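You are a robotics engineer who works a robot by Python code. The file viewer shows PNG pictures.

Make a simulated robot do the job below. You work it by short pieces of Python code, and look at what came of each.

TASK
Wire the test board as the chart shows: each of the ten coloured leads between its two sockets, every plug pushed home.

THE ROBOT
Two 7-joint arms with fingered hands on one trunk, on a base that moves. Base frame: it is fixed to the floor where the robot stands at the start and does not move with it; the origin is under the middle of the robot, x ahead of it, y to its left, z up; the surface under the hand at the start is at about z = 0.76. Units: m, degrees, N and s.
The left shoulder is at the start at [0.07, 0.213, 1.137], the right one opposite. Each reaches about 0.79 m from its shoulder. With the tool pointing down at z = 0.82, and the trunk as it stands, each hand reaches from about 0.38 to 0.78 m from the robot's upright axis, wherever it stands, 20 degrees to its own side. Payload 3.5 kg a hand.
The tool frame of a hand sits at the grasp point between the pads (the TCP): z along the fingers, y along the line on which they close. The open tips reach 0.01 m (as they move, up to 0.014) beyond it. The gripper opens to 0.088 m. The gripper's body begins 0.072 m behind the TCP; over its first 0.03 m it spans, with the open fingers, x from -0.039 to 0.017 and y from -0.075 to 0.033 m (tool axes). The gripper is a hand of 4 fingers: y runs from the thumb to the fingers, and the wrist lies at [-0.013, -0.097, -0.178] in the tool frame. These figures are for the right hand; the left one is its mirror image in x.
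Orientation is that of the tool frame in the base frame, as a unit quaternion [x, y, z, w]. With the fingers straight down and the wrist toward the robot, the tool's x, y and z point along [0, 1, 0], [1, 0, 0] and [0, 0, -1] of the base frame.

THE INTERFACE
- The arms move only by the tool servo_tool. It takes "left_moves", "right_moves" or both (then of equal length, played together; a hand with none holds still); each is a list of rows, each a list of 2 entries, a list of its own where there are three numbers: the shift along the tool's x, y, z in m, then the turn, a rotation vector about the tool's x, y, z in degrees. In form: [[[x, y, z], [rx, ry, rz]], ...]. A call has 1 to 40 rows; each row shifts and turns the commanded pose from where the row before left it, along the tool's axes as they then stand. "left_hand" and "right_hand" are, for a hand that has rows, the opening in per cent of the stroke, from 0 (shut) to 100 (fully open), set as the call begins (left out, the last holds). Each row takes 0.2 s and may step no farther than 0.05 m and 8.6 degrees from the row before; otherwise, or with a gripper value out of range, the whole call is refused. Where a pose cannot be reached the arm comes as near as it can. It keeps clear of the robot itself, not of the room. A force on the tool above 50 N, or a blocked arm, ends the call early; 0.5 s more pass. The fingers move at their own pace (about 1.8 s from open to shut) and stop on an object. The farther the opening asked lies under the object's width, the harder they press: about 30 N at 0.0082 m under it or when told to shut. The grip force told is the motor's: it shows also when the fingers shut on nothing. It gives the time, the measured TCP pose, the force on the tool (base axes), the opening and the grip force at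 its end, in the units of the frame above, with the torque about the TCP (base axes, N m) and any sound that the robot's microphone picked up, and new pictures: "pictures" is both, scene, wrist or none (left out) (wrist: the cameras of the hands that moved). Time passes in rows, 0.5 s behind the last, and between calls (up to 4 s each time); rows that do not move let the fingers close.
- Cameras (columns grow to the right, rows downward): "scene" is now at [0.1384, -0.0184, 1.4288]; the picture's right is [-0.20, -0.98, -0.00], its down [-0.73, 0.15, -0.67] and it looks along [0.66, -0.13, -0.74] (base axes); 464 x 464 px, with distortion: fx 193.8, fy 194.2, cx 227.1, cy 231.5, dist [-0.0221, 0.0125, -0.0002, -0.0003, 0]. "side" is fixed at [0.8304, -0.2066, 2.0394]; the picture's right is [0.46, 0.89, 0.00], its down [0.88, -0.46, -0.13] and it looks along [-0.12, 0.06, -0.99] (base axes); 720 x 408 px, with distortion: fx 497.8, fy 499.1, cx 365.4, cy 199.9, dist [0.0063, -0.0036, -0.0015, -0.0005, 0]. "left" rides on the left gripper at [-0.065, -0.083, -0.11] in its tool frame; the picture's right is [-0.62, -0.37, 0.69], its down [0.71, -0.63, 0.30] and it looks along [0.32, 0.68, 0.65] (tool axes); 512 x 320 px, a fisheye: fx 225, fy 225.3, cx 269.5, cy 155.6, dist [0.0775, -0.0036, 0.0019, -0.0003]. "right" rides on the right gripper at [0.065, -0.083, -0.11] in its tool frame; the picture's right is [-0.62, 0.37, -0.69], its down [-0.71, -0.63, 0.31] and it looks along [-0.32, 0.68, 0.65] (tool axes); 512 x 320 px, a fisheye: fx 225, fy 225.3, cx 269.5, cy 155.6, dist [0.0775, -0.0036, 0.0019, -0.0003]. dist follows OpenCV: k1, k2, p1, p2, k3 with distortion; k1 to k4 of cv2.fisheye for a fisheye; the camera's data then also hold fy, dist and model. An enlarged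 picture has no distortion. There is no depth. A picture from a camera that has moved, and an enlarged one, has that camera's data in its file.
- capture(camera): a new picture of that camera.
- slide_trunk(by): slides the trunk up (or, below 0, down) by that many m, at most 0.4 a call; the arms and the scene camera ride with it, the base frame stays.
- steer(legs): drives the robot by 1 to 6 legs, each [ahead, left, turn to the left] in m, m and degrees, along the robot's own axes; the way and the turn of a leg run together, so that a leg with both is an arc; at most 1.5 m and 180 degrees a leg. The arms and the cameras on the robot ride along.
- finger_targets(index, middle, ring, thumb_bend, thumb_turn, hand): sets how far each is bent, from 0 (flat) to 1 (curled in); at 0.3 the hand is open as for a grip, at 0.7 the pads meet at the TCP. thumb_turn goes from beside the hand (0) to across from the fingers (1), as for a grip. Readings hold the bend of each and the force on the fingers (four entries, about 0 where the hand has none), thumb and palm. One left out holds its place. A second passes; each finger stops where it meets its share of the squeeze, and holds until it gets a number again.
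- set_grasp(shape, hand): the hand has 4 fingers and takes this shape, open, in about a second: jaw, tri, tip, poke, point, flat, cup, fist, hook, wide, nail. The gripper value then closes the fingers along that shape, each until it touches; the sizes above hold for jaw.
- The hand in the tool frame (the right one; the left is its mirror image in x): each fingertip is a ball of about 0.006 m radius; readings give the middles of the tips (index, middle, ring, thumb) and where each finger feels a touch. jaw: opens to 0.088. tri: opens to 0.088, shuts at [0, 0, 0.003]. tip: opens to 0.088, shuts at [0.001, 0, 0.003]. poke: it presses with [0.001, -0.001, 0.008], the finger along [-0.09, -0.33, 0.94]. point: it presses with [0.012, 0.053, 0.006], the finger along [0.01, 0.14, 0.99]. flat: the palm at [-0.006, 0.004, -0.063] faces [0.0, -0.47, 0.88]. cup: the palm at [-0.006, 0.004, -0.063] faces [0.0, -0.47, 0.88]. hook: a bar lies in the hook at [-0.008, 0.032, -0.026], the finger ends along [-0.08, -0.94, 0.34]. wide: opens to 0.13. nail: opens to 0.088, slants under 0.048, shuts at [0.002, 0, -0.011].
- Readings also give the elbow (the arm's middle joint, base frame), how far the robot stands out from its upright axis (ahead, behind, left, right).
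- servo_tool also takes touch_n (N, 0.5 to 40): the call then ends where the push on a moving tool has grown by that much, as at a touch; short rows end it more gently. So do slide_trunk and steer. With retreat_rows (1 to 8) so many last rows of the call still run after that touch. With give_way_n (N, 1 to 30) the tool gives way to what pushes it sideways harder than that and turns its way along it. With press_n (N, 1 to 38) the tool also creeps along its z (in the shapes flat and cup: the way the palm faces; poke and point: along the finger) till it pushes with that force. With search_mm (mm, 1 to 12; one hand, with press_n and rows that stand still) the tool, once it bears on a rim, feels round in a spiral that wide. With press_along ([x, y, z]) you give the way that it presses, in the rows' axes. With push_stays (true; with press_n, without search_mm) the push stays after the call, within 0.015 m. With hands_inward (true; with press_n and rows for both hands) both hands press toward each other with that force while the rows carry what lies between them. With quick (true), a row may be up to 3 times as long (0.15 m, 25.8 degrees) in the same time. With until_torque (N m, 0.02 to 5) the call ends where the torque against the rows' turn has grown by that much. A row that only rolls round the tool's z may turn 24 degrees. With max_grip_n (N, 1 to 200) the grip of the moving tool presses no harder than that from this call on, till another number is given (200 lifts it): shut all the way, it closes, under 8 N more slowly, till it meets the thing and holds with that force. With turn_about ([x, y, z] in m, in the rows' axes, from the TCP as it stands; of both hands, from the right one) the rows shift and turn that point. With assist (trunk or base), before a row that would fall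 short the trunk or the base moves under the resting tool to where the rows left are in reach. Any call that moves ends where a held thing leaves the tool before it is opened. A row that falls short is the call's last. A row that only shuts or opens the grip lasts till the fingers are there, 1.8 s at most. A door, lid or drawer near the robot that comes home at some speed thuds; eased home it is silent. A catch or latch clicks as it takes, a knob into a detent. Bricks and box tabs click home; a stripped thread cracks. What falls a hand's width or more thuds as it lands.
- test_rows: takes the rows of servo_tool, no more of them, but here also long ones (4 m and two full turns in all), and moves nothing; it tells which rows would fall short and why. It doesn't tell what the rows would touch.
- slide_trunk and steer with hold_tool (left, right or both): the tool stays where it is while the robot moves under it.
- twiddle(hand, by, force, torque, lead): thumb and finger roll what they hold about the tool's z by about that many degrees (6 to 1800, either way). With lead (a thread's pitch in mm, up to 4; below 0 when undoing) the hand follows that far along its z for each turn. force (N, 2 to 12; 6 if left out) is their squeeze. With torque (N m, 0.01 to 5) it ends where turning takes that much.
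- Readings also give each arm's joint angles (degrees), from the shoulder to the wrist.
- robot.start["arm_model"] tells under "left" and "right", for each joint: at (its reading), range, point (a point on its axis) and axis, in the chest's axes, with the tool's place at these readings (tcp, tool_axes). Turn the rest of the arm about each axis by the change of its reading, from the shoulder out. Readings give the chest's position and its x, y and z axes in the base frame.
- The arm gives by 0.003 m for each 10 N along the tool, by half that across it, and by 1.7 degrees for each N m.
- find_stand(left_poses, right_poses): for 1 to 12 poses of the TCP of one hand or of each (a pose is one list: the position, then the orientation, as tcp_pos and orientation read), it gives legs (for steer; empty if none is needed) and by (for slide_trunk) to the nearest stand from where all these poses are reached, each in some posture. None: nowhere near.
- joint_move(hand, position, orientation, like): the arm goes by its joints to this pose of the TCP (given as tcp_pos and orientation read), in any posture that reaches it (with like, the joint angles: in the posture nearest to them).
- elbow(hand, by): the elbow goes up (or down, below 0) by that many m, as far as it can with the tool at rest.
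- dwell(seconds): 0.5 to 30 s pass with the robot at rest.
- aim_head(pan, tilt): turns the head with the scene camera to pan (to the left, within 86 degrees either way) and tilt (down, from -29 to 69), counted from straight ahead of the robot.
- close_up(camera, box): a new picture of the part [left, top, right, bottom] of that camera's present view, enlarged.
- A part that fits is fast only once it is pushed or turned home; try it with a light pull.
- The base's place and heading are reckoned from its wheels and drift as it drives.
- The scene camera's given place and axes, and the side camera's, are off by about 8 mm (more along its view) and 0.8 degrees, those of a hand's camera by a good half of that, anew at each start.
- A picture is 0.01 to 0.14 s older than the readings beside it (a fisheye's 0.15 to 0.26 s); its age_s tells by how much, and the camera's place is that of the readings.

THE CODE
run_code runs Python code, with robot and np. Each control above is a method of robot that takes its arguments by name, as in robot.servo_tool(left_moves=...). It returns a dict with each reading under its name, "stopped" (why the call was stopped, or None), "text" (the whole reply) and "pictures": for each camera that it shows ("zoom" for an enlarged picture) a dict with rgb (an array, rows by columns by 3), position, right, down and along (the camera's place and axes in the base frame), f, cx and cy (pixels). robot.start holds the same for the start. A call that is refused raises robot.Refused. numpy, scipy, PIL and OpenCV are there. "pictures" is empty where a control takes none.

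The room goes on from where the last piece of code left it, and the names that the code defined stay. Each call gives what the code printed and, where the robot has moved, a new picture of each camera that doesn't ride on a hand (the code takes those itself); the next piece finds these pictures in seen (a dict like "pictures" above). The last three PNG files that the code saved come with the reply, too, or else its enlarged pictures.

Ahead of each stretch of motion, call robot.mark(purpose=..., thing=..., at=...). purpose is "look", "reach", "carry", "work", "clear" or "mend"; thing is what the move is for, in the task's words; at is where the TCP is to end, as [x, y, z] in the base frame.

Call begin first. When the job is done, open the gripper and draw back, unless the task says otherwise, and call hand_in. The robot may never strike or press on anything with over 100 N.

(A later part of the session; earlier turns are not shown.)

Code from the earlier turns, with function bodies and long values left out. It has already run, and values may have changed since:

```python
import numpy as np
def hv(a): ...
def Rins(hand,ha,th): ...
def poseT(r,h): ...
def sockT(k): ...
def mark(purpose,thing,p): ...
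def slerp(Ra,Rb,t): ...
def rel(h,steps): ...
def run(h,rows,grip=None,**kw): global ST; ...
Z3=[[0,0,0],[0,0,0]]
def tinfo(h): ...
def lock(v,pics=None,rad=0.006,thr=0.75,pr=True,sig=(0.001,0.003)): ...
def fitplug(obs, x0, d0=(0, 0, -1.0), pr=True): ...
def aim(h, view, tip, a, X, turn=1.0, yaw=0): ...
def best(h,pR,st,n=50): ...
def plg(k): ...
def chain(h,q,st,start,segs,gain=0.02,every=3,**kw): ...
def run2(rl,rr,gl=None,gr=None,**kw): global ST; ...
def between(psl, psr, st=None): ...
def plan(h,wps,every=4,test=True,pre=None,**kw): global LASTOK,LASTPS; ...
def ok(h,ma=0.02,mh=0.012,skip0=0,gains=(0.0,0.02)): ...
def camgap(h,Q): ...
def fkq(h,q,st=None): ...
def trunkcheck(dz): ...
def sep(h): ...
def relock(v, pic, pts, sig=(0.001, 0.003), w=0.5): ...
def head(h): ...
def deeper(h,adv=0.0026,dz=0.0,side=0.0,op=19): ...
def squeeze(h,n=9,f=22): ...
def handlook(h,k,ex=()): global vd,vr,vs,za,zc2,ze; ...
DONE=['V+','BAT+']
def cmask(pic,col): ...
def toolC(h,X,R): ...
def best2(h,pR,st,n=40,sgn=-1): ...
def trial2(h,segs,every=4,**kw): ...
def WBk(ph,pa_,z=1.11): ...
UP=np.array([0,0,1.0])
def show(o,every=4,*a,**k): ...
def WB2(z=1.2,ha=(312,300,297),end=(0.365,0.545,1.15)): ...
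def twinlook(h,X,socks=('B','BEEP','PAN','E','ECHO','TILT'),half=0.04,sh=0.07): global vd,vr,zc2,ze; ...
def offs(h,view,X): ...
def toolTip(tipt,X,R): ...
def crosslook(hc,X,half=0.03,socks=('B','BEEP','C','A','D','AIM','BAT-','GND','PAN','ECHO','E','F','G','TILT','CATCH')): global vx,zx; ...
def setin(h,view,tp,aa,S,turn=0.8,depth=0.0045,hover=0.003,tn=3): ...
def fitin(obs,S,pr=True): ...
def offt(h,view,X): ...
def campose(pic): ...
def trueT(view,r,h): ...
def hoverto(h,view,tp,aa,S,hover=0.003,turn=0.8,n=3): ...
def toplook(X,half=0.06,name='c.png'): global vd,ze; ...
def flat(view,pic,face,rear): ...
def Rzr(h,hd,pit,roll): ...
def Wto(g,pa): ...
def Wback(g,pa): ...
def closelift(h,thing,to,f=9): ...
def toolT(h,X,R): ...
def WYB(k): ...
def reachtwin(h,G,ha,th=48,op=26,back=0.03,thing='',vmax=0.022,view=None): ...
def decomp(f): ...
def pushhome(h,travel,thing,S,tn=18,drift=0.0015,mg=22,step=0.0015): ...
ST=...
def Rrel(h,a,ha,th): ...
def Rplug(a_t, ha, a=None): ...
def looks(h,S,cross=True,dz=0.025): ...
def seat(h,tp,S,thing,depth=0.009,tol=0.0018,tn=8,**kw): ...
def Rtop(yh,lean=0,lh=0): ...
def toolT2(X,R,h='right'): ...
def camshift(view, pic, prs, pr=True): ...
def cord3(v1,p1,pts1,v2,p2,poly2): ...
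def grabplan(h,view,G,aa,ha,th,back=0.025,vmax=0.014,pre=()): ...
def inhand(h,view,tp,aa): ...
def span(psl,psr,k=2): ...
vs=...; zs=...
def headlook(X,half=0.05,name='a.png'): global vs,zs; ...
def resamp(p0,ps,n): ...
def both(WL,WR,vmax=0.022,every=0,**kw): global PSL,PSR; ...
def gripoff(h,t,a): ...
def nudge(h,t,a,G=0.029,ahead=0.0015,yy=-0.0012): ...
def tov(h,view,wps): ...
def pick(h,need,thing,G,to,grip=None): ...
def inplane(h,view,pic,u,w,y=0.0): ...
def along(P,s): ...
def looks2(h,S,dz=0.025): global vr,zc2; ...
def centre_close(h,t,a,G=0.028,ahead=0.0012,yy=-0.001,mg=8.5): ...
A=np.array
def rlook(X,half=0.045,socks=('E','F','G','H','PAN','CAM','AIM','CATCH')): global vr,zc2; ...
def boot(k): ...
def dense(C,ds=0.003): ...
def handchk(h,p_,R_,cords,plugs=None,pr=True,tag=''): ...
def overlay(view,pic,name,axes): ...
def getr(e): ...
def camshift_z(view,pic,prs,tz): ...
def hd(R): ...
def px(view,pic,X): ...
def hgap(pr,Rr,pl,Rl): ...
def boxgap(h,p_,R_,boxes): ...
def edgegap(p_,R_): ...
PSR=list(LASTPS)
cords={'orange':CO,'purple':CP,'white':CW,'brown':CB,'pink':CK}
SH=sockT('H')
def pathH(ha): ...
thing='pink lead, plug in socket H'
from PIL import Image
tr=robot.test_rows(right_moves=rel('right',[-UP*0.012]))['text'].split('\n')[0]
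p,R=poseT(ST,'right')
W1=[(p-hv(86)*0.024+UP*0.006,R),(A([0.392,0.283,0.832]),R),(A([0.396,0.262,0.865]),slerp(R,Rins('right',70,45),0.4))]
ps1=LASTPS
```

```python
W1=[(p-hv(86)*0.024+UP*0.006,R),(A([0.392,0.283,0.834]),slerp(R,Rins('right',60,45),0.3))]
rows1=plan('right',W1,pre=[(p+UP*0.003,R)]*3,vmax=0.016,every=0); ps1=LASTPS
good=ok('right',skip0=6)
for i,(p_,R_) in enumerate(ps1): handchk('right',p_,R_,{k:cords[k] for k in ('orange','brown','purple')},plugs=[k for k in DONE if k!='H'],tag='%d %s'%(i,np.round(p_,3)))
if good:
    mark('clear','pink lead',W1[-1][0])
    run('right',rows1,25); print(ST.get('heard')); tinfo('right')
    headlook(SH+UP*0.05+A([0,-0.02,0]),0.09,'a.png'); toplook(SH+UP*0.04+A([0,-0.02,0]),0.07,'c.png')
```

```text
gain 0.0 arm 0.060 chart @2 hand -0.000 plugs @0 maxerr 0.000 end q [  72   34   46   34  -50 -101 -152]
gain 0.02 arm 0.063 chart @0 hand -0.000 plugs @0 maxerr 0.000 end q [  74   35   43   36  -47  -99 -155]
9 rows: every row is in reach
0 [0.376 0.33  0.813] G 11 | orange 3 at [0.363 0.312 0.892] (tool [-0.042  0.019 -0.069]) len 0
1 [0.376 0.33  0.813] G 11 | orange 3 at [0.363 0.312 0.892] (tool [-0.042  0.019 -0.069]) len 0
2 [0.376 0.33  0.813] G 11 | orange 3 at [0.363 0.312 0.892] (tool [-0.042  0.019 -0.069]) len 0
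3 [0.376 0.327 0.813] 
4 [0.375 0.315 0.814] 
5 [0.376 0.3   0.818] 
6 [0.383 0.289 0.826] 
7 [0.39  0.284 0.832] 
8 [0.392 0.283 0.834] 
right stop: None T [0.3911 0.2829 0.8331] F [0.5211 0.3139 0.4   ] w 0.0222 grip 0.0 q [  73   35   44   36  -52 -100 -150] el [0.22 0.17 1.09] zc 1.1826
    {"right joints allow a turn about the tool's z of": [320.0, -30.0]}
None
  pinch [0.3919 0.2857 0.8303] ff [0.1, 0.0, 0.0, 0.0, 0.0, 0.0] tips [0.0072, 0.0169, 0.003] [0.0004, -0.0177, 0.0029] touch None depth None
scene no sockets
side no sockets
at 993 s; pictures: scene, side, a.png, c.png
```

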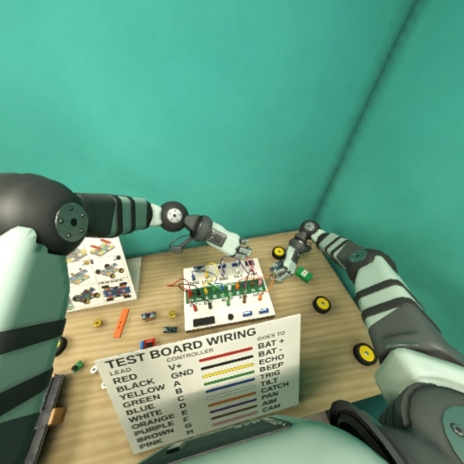

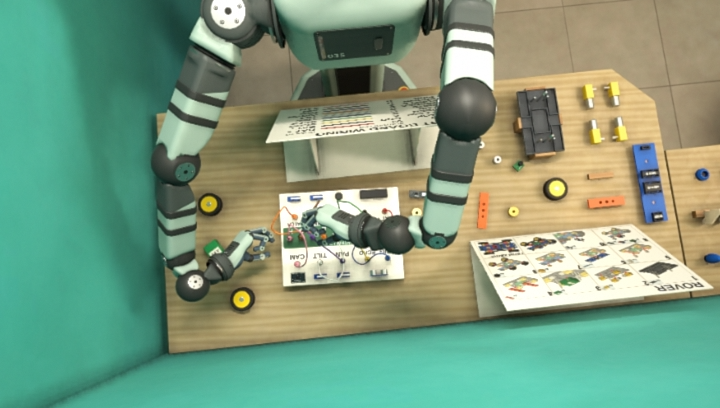

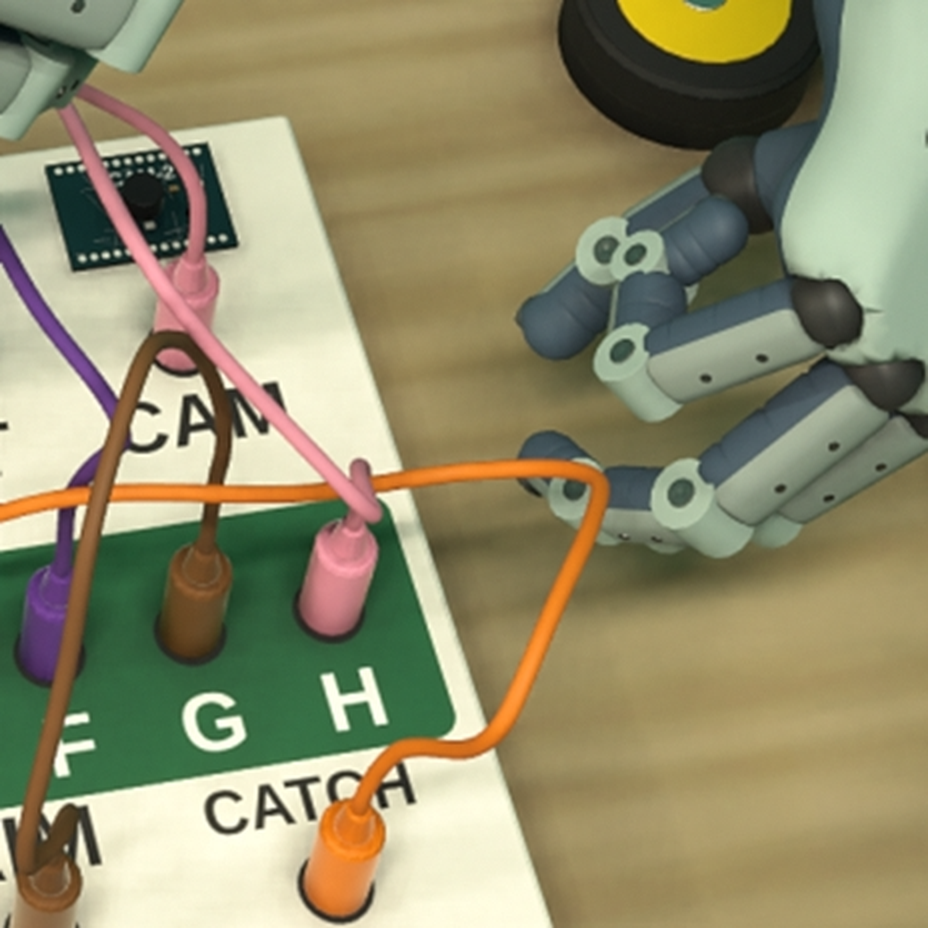

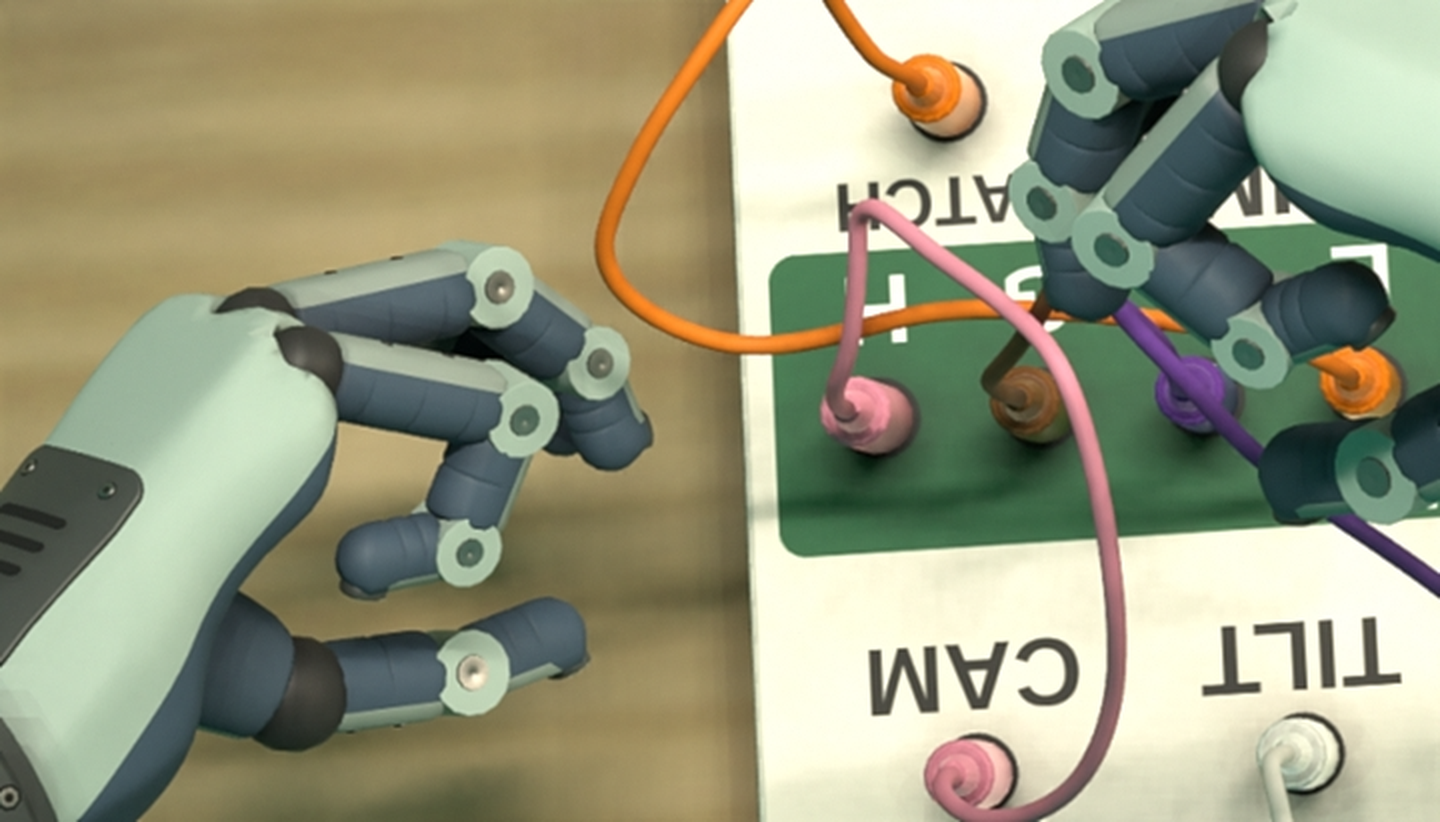

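```python
rlook(A([0.385,0.40,0.81]),0.10)
Image.open('b.png').rotate(75,expand=True,resample=Image.BICUBIC).save('e.png')
p,R=poseT(ST,'right'); pl,Rl=poseT(ST,'left')
WRr=[(A([0.392,0.255,0.86]),slerp(R,Rins('right',40,45),0.3)),(A([0.385,0.225,0.93]),slerp(R,Rins('right',40,45),0.7)),(A([0.37,0.215,0.99]),Rins('right',40,45))]
WLl=[(A([0.385,0.50,1.06]),slerp(Rl,Rins('left',325,45),0.4)),(A([0.37,0.66,1.075]),Rins('left',325,45))]
rl,rr,good,d=both(WLl,WRr,vmax=0.025)
print(good,d,len(rl))
for i,(p_,R_) in enumerate(PSR): handchk('right',p_,R_,{'orange':A([[0.378,0.36,0.886],[0.378,0.32,0.888],[0.37,0.30,0.897],[0.35,0.297,0.905],[0.33,0.31,0.905]])},tag='%d %s'%(i,np.round(p_,3)))
```

```text
right no sockets
gain 0.0 arm 0.160 chart @0 hand 0.147 chart @12 maxerr 0.000 end q [ 146    6  -23  114  -72  -24 -126]
gain 0.02 arm 0.160 chart @0 hand 0.147 chart @12 maxerr 0.000 end q [ 152   28   -2  117  -38  -32 -135]
13 rows: every row is in reach
gain 0.0 arm 0.008 wallR @8 hand 0.043 plugs @0 maxerr 0.000 end q [ 126   36  -28   83  -82  -48 -131]
gain 0.02 arm 0.023 wallR @8 hand 0.043 plugs @0 maxerr 0.000 end q [ 135   45  -17   89  -55  -58 -145]
11 rows: every row is in reach
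NOT RUN: margins too small or out of reach
arms apart 0.178 @0
hand distance [0.241 0.276 0.314 0.351 0.391 0.432 0.453]
False 0.17844373277703068 13
0 [0.391 0.28  0.835] 
1 [0.392 0.272 0.841] 
2 [0.392 0.263 0.851] 
3 [0.392 0.253 0.863] 
4 [0.391 0.245 0.877] 
5 [0.39  0.237 0.893] 
6 [0.388 0.231 0.909] 
7 [0.386 0.226 0.926] 
8 [0.383 0.222 0.943] 
9 [0.379 0.219 0.959] 
10 [0.375 0.217 0.975] 
11 [0.371 0.215 0.986] 
12 [0.37  0.215 0.99 ]
at 993 s; pictures: scene, side, b.png, e.png
```

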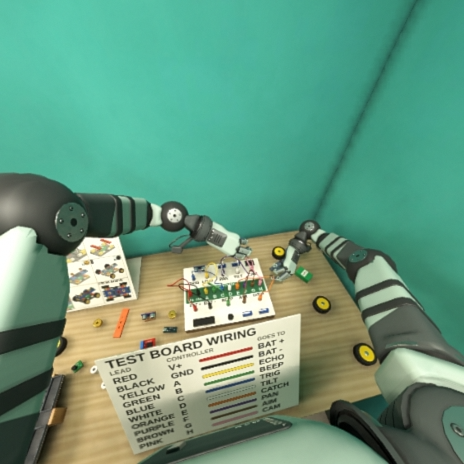

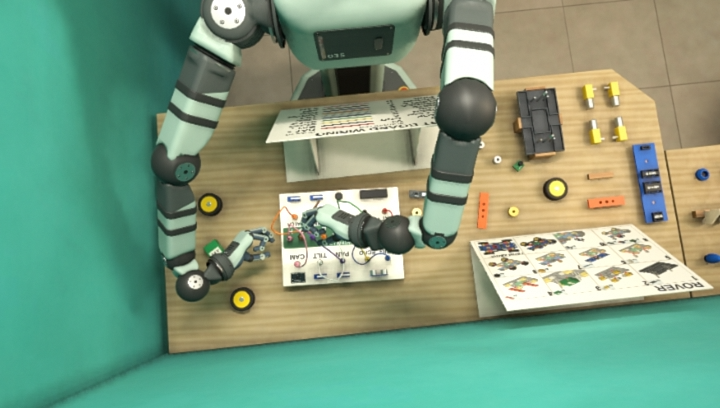

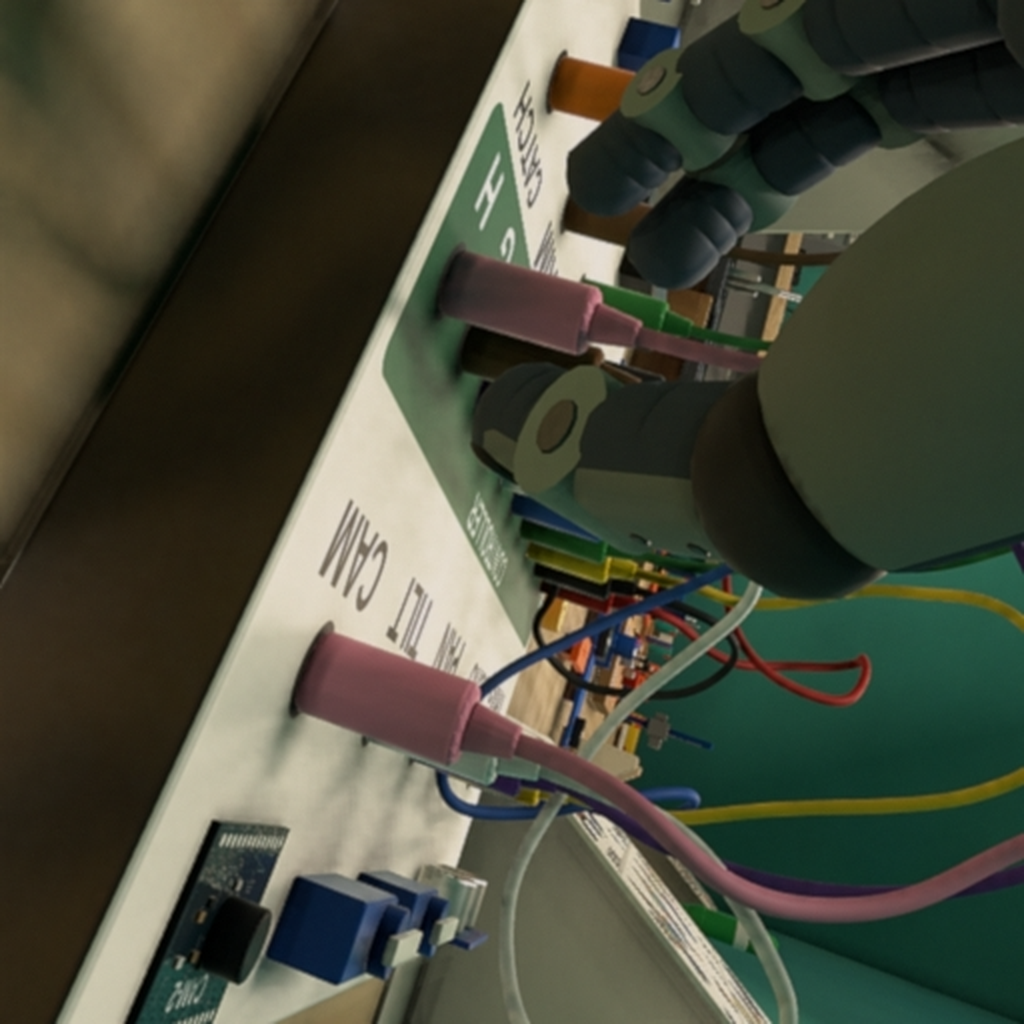

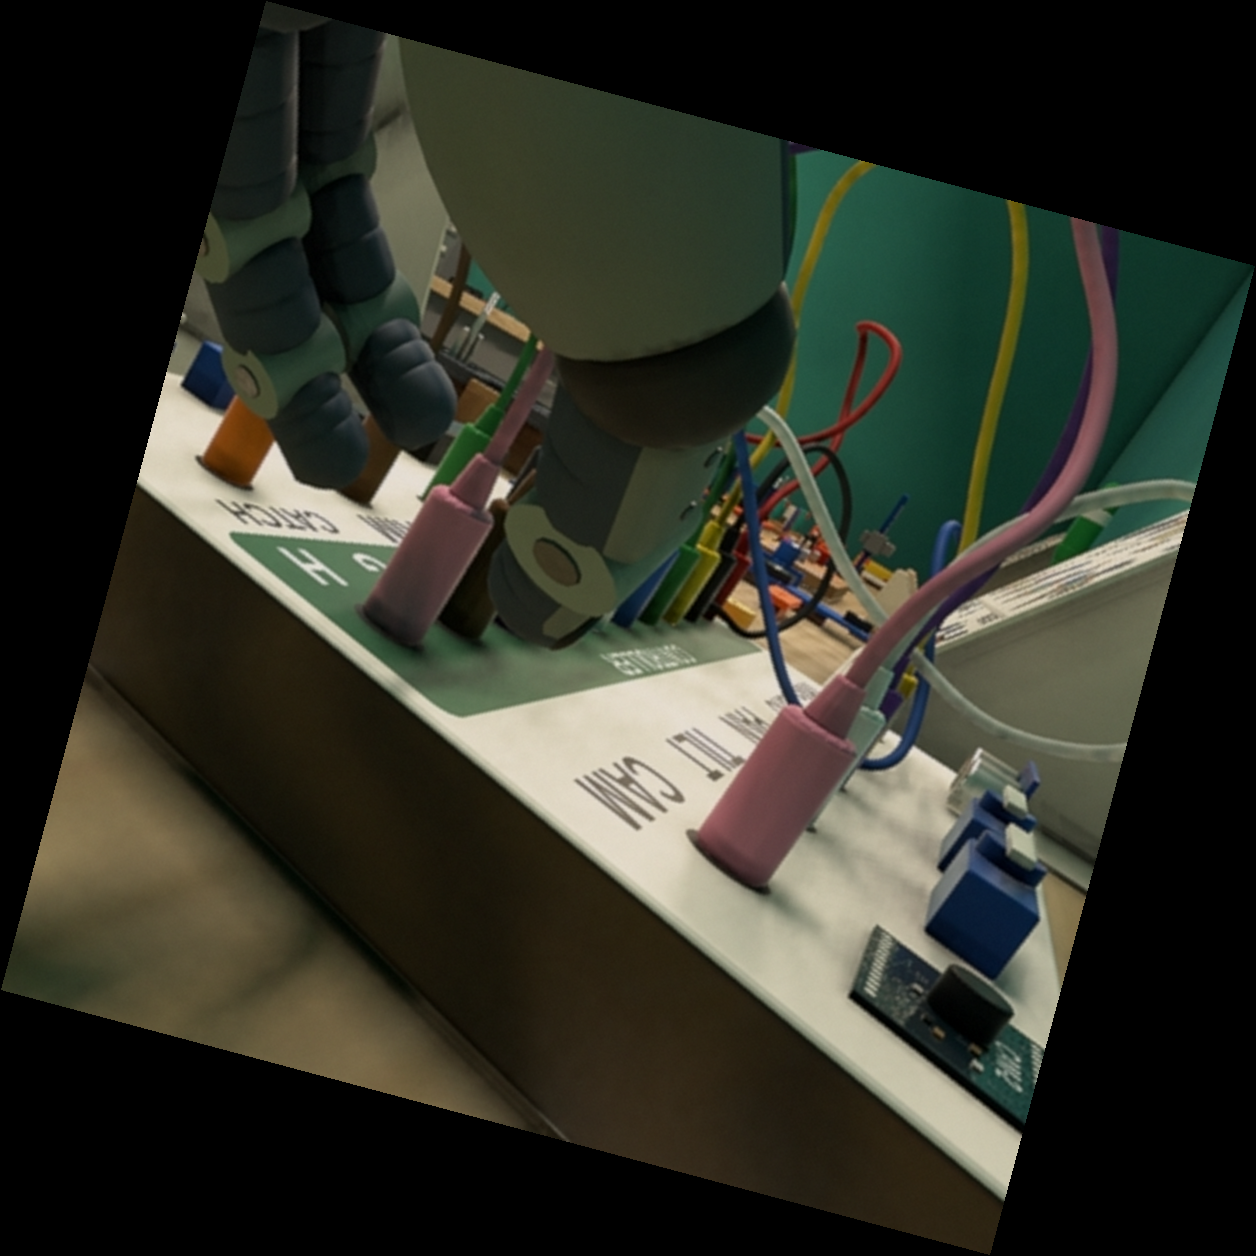

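```python
CO2={'orange':A([[0.378,0.36,0.886],[0.378,0.32,0.888],[0.37,0.30,0.897],[0.35,0.297,0.905],[0.33,0.31,0.905]])}
import io,contextlib
res=[]
for ha,th in [(70,45),(60,45),(60,30),(45,30),(30,30),(75,35)]:
    for E in [A([0.42,0.25,0.95]),A([0.44,0.24,0.96]),A([0.40,0.24,0.94])]:
        Re=Rins('right',ha,th)
        W=[(A([0.40,0.26,0.86])+(E-A([0.40,0.25,0.95]))*A([0.3,0.3,0]),slerp(R,Re,0.3)),(E,Re)]
        f=io.StringIO()
        with contextlib.redirect_stdout(f):
            plan('right',W,vmax=0.02,every=0,test=False)
        print(ha,th,E,' || '.join(l[9:] for l in f.getvalue().strip().split('\n')))
```

```text
70 45 [0.42 0.25 0.95] arm 0.070 wallR @8 hand 0.043 plugs @0 maxerr 0.000 end q [  90   43   43   46  -56 -102 -137] ||  arm 0.071 wallR @8 hand 0.043 plugs @0 maxerr 0.000 end q [  96   43   35   50  -48  -97 -148]
70 45 [0.44 0.24 0.96] arm 0.071 wallR @9 hand 0.043 plugs @0 maxerr 0.000 end q [  88   40   49   37  -45 -108 -146] ||  arm 0.072 wallR @9 hand 0.043 plugs @0 maxerr 0.000 end q [  93   41   42   41  -37 -104 -155]
70 45 [0.4  0.24 0.94] arm 0.056 wallR @8 hand 0.043 plugs @0 maxerr 0.000 end q [  91   45   38   49  -63 -100 -134] ||  arm 0.057 wallR @8 hand 0.043 plugs @0 maxerr 0.000 end q [  98   45   28   54  -53  -94 -146]
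60 45 [0.42 0.25 0.95] arm 0.052 wallR @8 hand 0.043 plugs @0 maxerr 0.000 end q [  95   44   30   50  -70  -87 -124] ||  arm 0.057 wallR @8 hand 0.043 plugs @0 maxerr 0.000 end q [ 102   44   23   58  -55  -83 -140]
60 45 [0.44 0.24 0.96] arm 0.054 wallR @9 hand 0.043 plugs @0 maxerr 0.000 end q [  92   44   41   45  -57  -95 -132] ||  arm 0.056 wallR @9 hand 0.043 plugs @0 maxerr 0.000 end q [  97   45   34   50  -48  -91 -142]
60 45 [0.4  0.24 0.94] arm 0.037 wallR @8 hand 0.043 plugs @0 maxerr 0.000 end q [  96   45   23   52  -79  -84 -121] ||  arm 0.045 wallR @7 hand 0.043 plugs @0 maxerr 0.000 end q [ 105   45   15   63  -58  -80 -142]
60 30 [0.42 0.25 0.95] arm 0.076 wallR @8 hand 0.042 plugs @0 maxerr 0.000 end q [ 100   37   19   49  -72  -88 -113] ||  arm 0.082 wallR @5 hand 0.042 plugs @0 maxerr 0.000 end q [ 109   36   11   60  -51  -82 -135]
60 30 [0.44 0.24 0.96] arm 0.078 wallR @8 hand 0.042 plugs @0 maxerr 0.000 end q [  98   38   30   43  -59  -97 -121] ||  arm 0.082 wallR @7 hand 0.042 plugs @0 maxerr 0.000 end q [ 105   37   21   51  -44  -90 -137]
60 30 [0.4  0.24 0.94] arm 0.060 wallR @8 hand 0.043 plugs @0 maxerr 0.000 end q [ 102   36    9   51  -82  -81 -110] ||  arm 0.070 wallR @5 hand 0.043 plugs @0 maxerr 0.000 end q [ 112   36    3   65  -54  -78 -137]
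45 30 [0.42 0.25 0.95] arm 0.056 wallR @7 hand 0.042 plugs @0 maxerr 0.000 end q [ 110   29  -12   59  -82  -56 -108] ||  arm 0.071 wallR @5 hand 0.042 plugs @0 maxerr 0.000 end q [ 118   35    0   72  -49  -65 -132]
45 30 [0.44 0.24 0.96] arm 0.056 wallR @10 hand 0.042 plugs @0 maxerr 0.000 end q [ 105   36    7   51  -75  -71 -105] ||  arm 0.068 wallR @7 hand 0.042 plugs @0 maxerr 0.000 end q [ 114   38    8   64  -47  -72 -129]
45 30 [0.4  0.24 0.94] arm 0.046 wallR @6 hand 0.043 plugs @0 maxerr 0.000 end q [ 112   28  -19   66  -81  -52 -115] ||  arm 0.062 wallR @5 hand 0.043 plugs @0 maxerr 0.000 end q [ 120   35   -6   77  -51  -62 -135]
30 30 [0.42 0.25 0.95] arm 0.050 wallR @7 hand 0.042 plugs @0 maxerr 0.000 end q [ 118   23  -24   76  -75  -38 -113] ||  arm 0.066 wallR @5 hand 0.042 plugs @0 maxerr 0.000 end q [ 126   35   -6   84  -43  -50 -130]
30 30 [0.44 0.24 0.96] arm 0.047 wallR @7 hand 0.042 plugs @0 maxerr 0.000 end q [ 116   28  -17   68  -73  -45 -108] ||  arm 0.062 wallR @6 hand 0.042 plugs @0 maxerr 0.000 end q [ 123   37   -2   77  -43  -55 -127]
30 30 [0.4  0.24 0.94] arm 0.041 wallR @6 hand 0.042 plugs @0 maxerr 0.000 end q [ 118   23  -28   80  -76  -36 -117] ||  arm 0.058 wallR @5 hand 0.042 plugs @0 maxerr 0.000 end q [ 127   35  -11   88  -45  -48 -133]
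75 35 [0.42 0.25 0.95] arm 0.080 chart @0 hand 0.043 plugs @0 maxerr 0.000 end q [  94   37   36   43  -57 -106 -134] ||  arm 0.083 chart @0 hand 0.043 plugs @0 maxerr 0.000 end q [ 101   36   25   49  -45  -99 -148]
75 35 [0.44 0.24 0.96] arm 0.080 chart @0 hand 0.043 plugs @0 maxerr 0.000 end q [  91   35   42   33  -45 -113 -143] ||  arm 0.082 chart @0 hand 0.043 plugs @0 maxerr 0.000 end q [  97   34   31   40  -34 -106 -156]
75 35 [0.4  0.24 0.94] arm 0.077 wallR @6 hand 0.043 plugs @0 maxerr 0.000 end q [  95   40   32   47  -65 -104 -130] ||  arm 0.079 wallR @6 hand 0.043 plugs @0 maxerr 0.000 end q [ 103   38   19   54  -52  -95 -146]
at 993 s; pictures: none, as the robot has not moved
```

```python
Re=Rins('right',58,30); E=A([0.43,0.24,0.96])
WRr=[(A([0.405,0.257,0.86]),slerp(R,Re,0.3)),(E,Re)]
WLl=[(A([0.385,0.50,1.06]),slerp(Rl,Rins('left',320,42),0.4)),(A([0.38,0.65,1.07]),Rins('left',320,42))]
rl,rr,good,d=both(WLl,WRr,vmax=0.025)
print(good,d,len(rl))
if good:
    mark('clear','test board',E)
    run2(rl+[Z3],rr+[Z3],80,80); print(ST.get('heard'))
    toplook(A([0.38,0.46,0.82]),0.11,'c.png'); headlook(A([0.38,0.46,0.82]),0.16,'a.png')
```

```text
gain 0.0 arm 0.160 chart @0 hand 0.153 chart @0 maxerr 0.000 end q [ 142    6  -20  107  -73  -29 -121]
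gain 0.02 arm 0.160 chart @0 hand 0.153 chart @0 maxerr 0.000 end q [ 147   26    1  111  -40  -38 -132]
12 rows: every row is in reach
gain 0.0 arm 0.070 wallR @6 hand 0.043 plugs @0 maxerr 0.000 end q [ 100   38   24   47  -66  -91 -115]
gain 0.02 arm 0.075 wallR @5 hand 0.043 plugs @0 maxerr 0.000 end q [ 108   38   15   56  -49  -86 -134]
9 rows: every row is in reach
arms apart 0.178 @0
hand distance [0.241 0.278 0.315 0.35  0.387 0.423]
True 0.1782699869494974 12
left stop: None T [0.3791 0.6518 1.0681] F [0.2266 1.0577 0.2   ] w 0.0706 grip 0.1 q [ 144    8  -18  109  -69  -30 -124] el [0.18 0.79 1.4 ] zc 1.1834
    {"left joints allow a turn about the tool's z of": [50.0, -110.0], "right joints allow a turn about the tool's z of": [360.0, -30.0]}
right stop: None T [0.4296 0.2405 0.9601] F [0.4649 0.1841 0.3   ] w 0.0722 grip 0.0 q [ 102   38   22   48  -67  -90 -115] el [0.22 0.14 1.21] zc 1.1834
    {"left joints allow a turn about the tool's z of": [50.0, -110.0], "right joints allow a turn about the tool's z of": [360.0, -30.0]}
None
side no sockets
scene no sockets
at 996 s; pictures: scene, side, c.png, a.png
```

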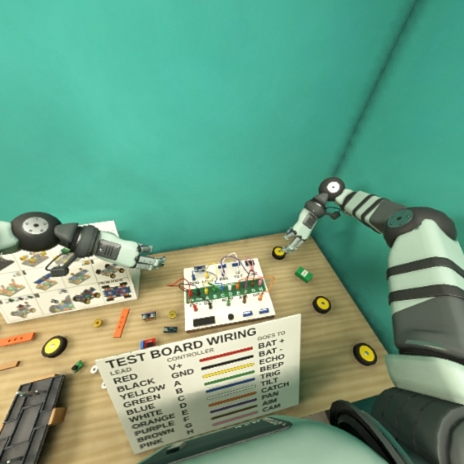

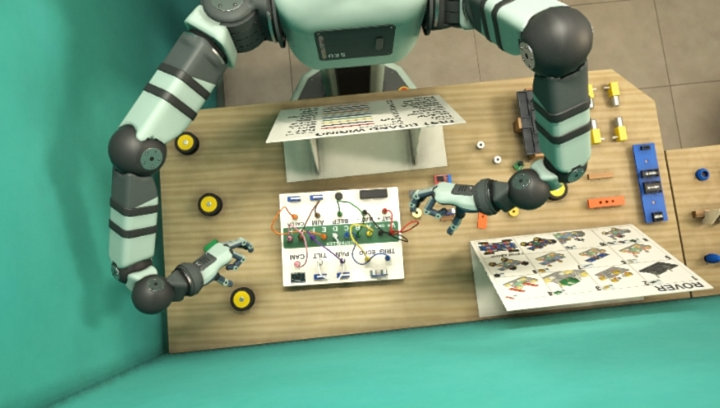

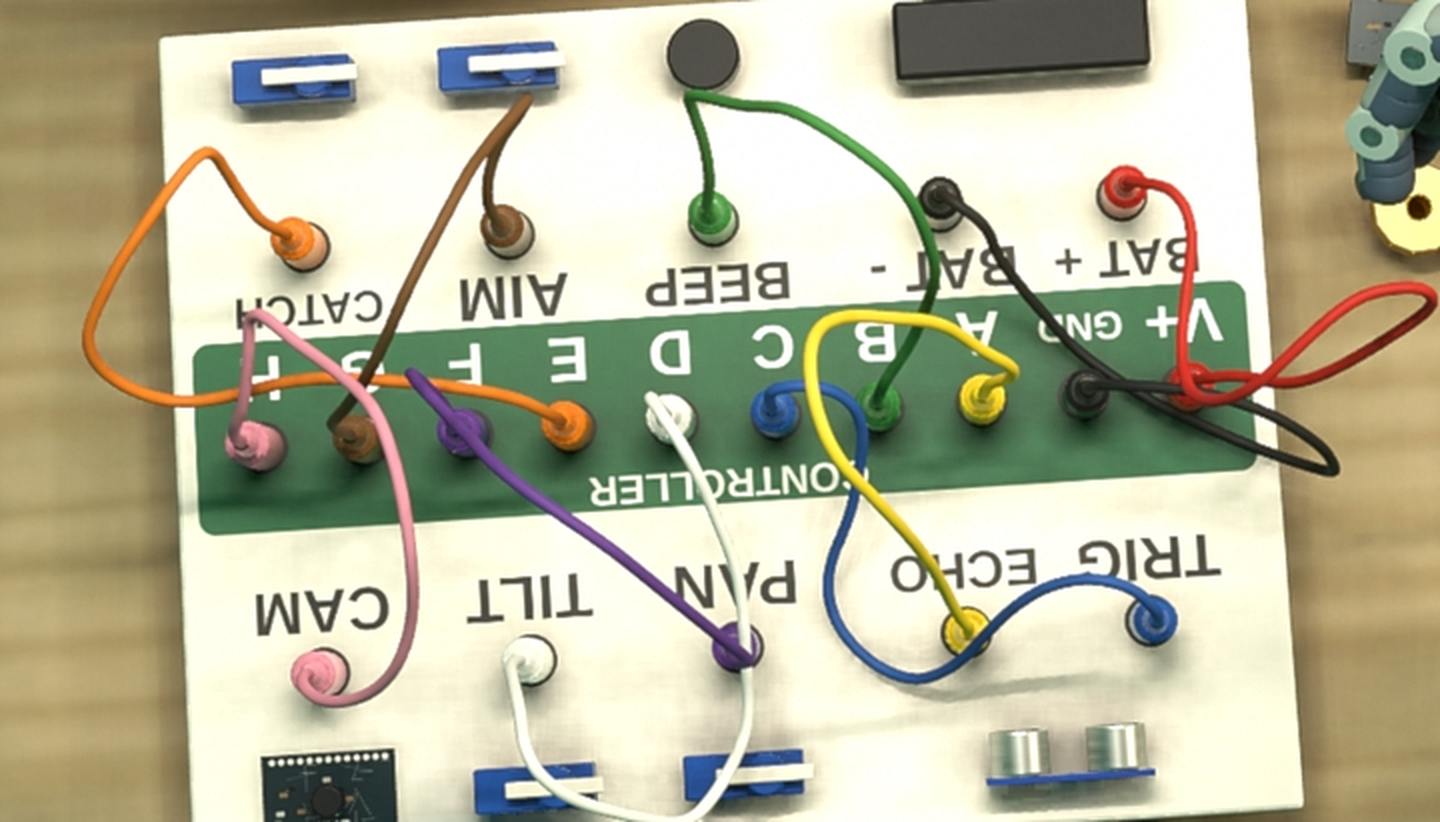

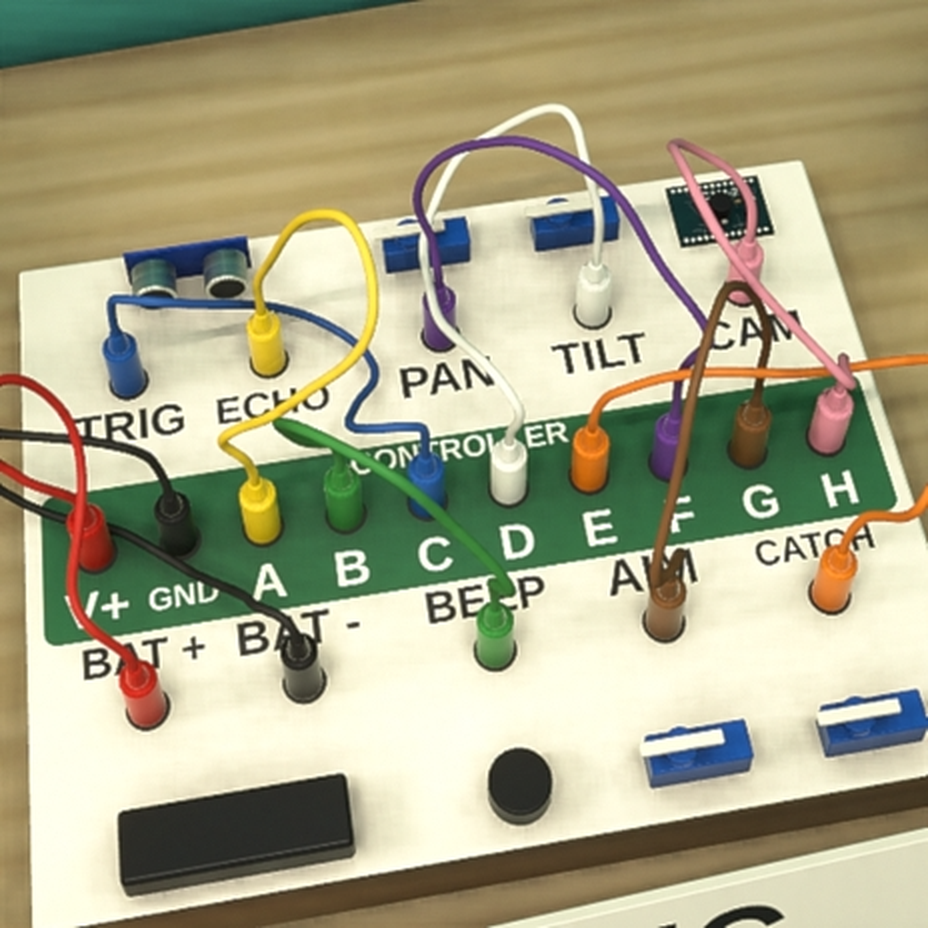

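```python
z=robot.close_up(camera='scene',box=[90,305,310,460])['pictures']['zoom']
Image.fromarray(z['rgb']).resize((z['rgb'].shape[1]*2,z['rgb'].shape[0]*2),Image.LANCZOS).save('a.png')
s0=robot.start['pictures']['side']['rgb']; s1=robot.capture(camera='side')['pictures']['side']['rgb']
Image.fromarray(np.vstack([s0,s1])).resize((1440,1632),Image.LANCZOS).save('b.png')
crosslook('left',A([0.385,0.52,0.81]),0.09)
import shutil; shutil.copy('a.png','e.png')
Image.fromarray(z['rgb']).resize((z['rgb'].shape[1]*2,z['rgb'].shape[0]*2),Image.LANCZOS).save('a.png')
Image.open('e.png').save('e.png'); Image.open('b.png').save('b.png')
```

```text
left no sockets
at 996 s; pictures: a.png, e.png, b.png
```

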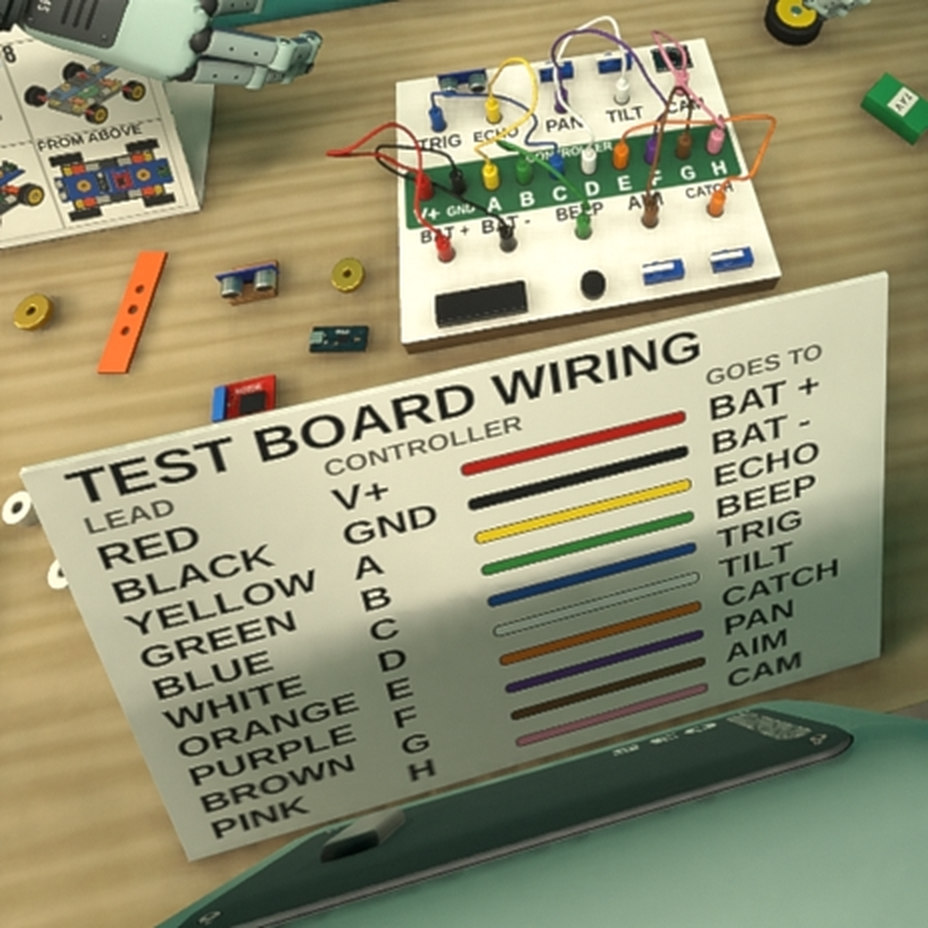

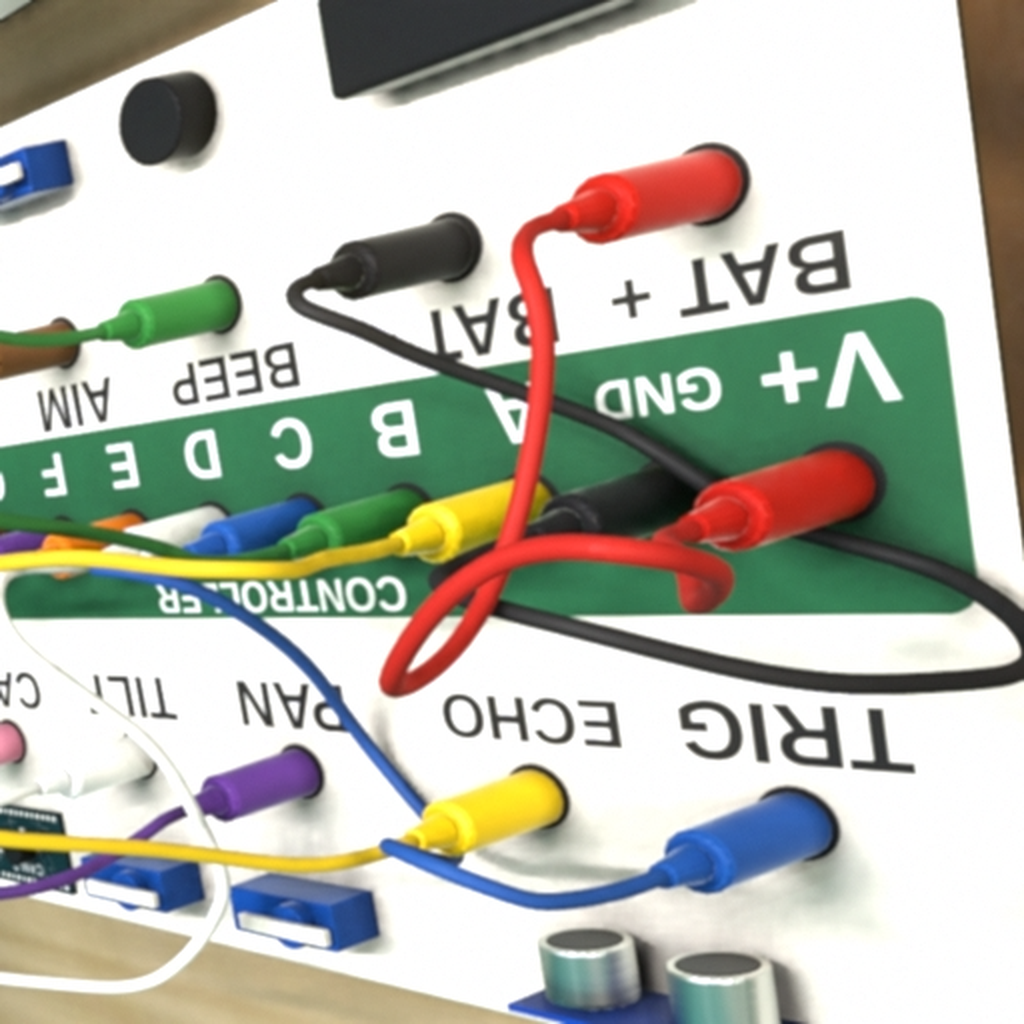

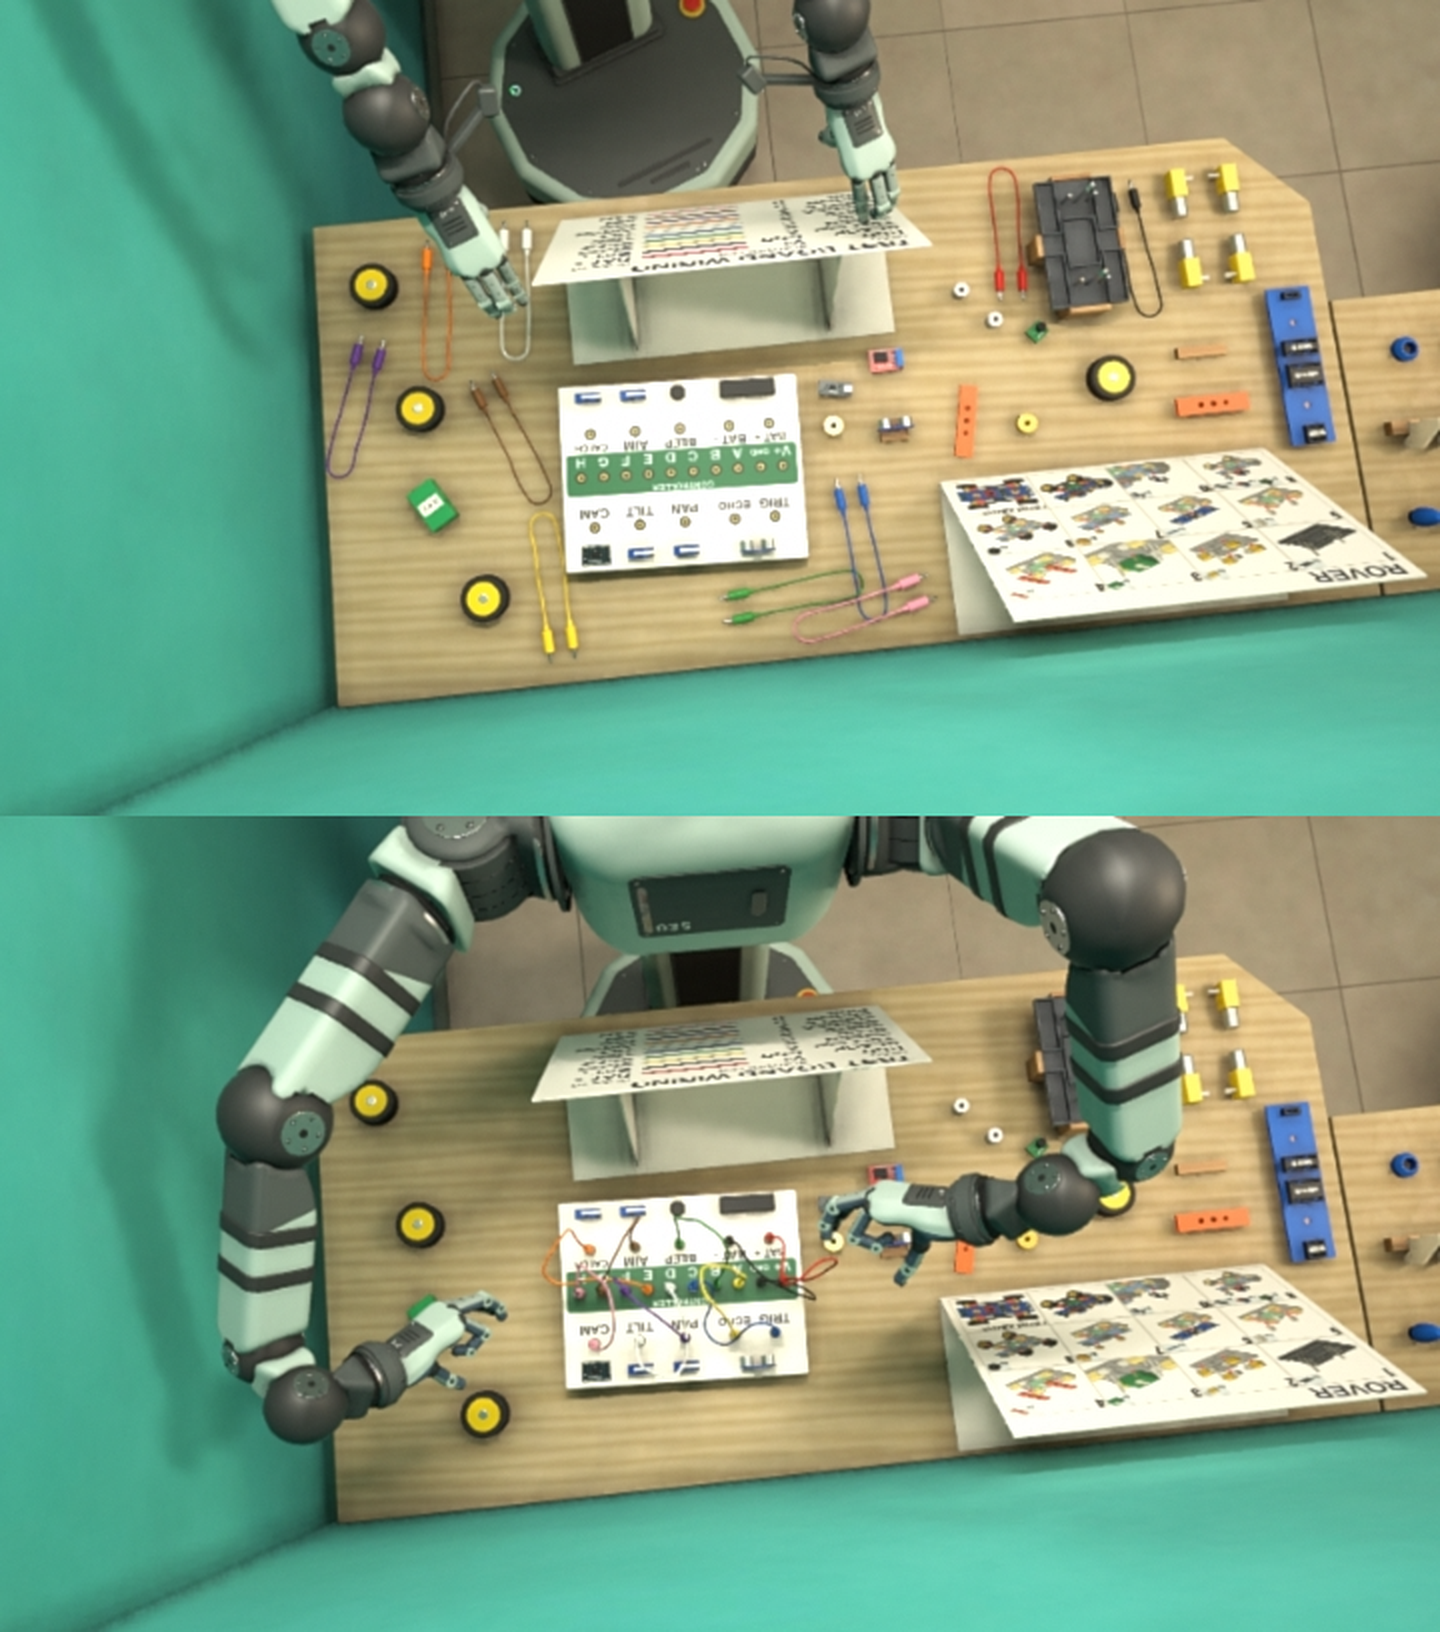

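```python
items=[(sockT(k)-UP*0.0135,-UP,(255,0,255)) for k in DONE]
print(len(DONE),len(set(DONE)))
headlook(A([0.385,0.53,0.81]),0.095,'a.png'); overlay(vs,zs,'a.png',items)
headlook(A([0.38,0.39,0.81]),0.095,'b.png'); overlay(vs,zs,'b.png',items)
crosslook('left',A([0.385,0.52,0.81]),0.09)
headlook(A([0.385,0.53,0.81]),0.095,'c.png'); overlay(vs,zs,'c.png',items)
relock(vx,zx,{'BAT+':(718,182),'TRIG':(800,823),'ECHO':(538,797)})
overlay(vx,zx,'a.png',items)
```

```text
20 20
scene no sockets
scene no sockets
left no sockets
scene no sockets
relock left [-0.1 -2.1 -0.1] [-0.03  0.18  0.22] {'BAT+': [-2.5, 1.2], 'TRIG': [0.1, 0.8], 'ECHO': [2.1, -1.5]}
at 996 s; pictures: b.png, c.png, a.png
```

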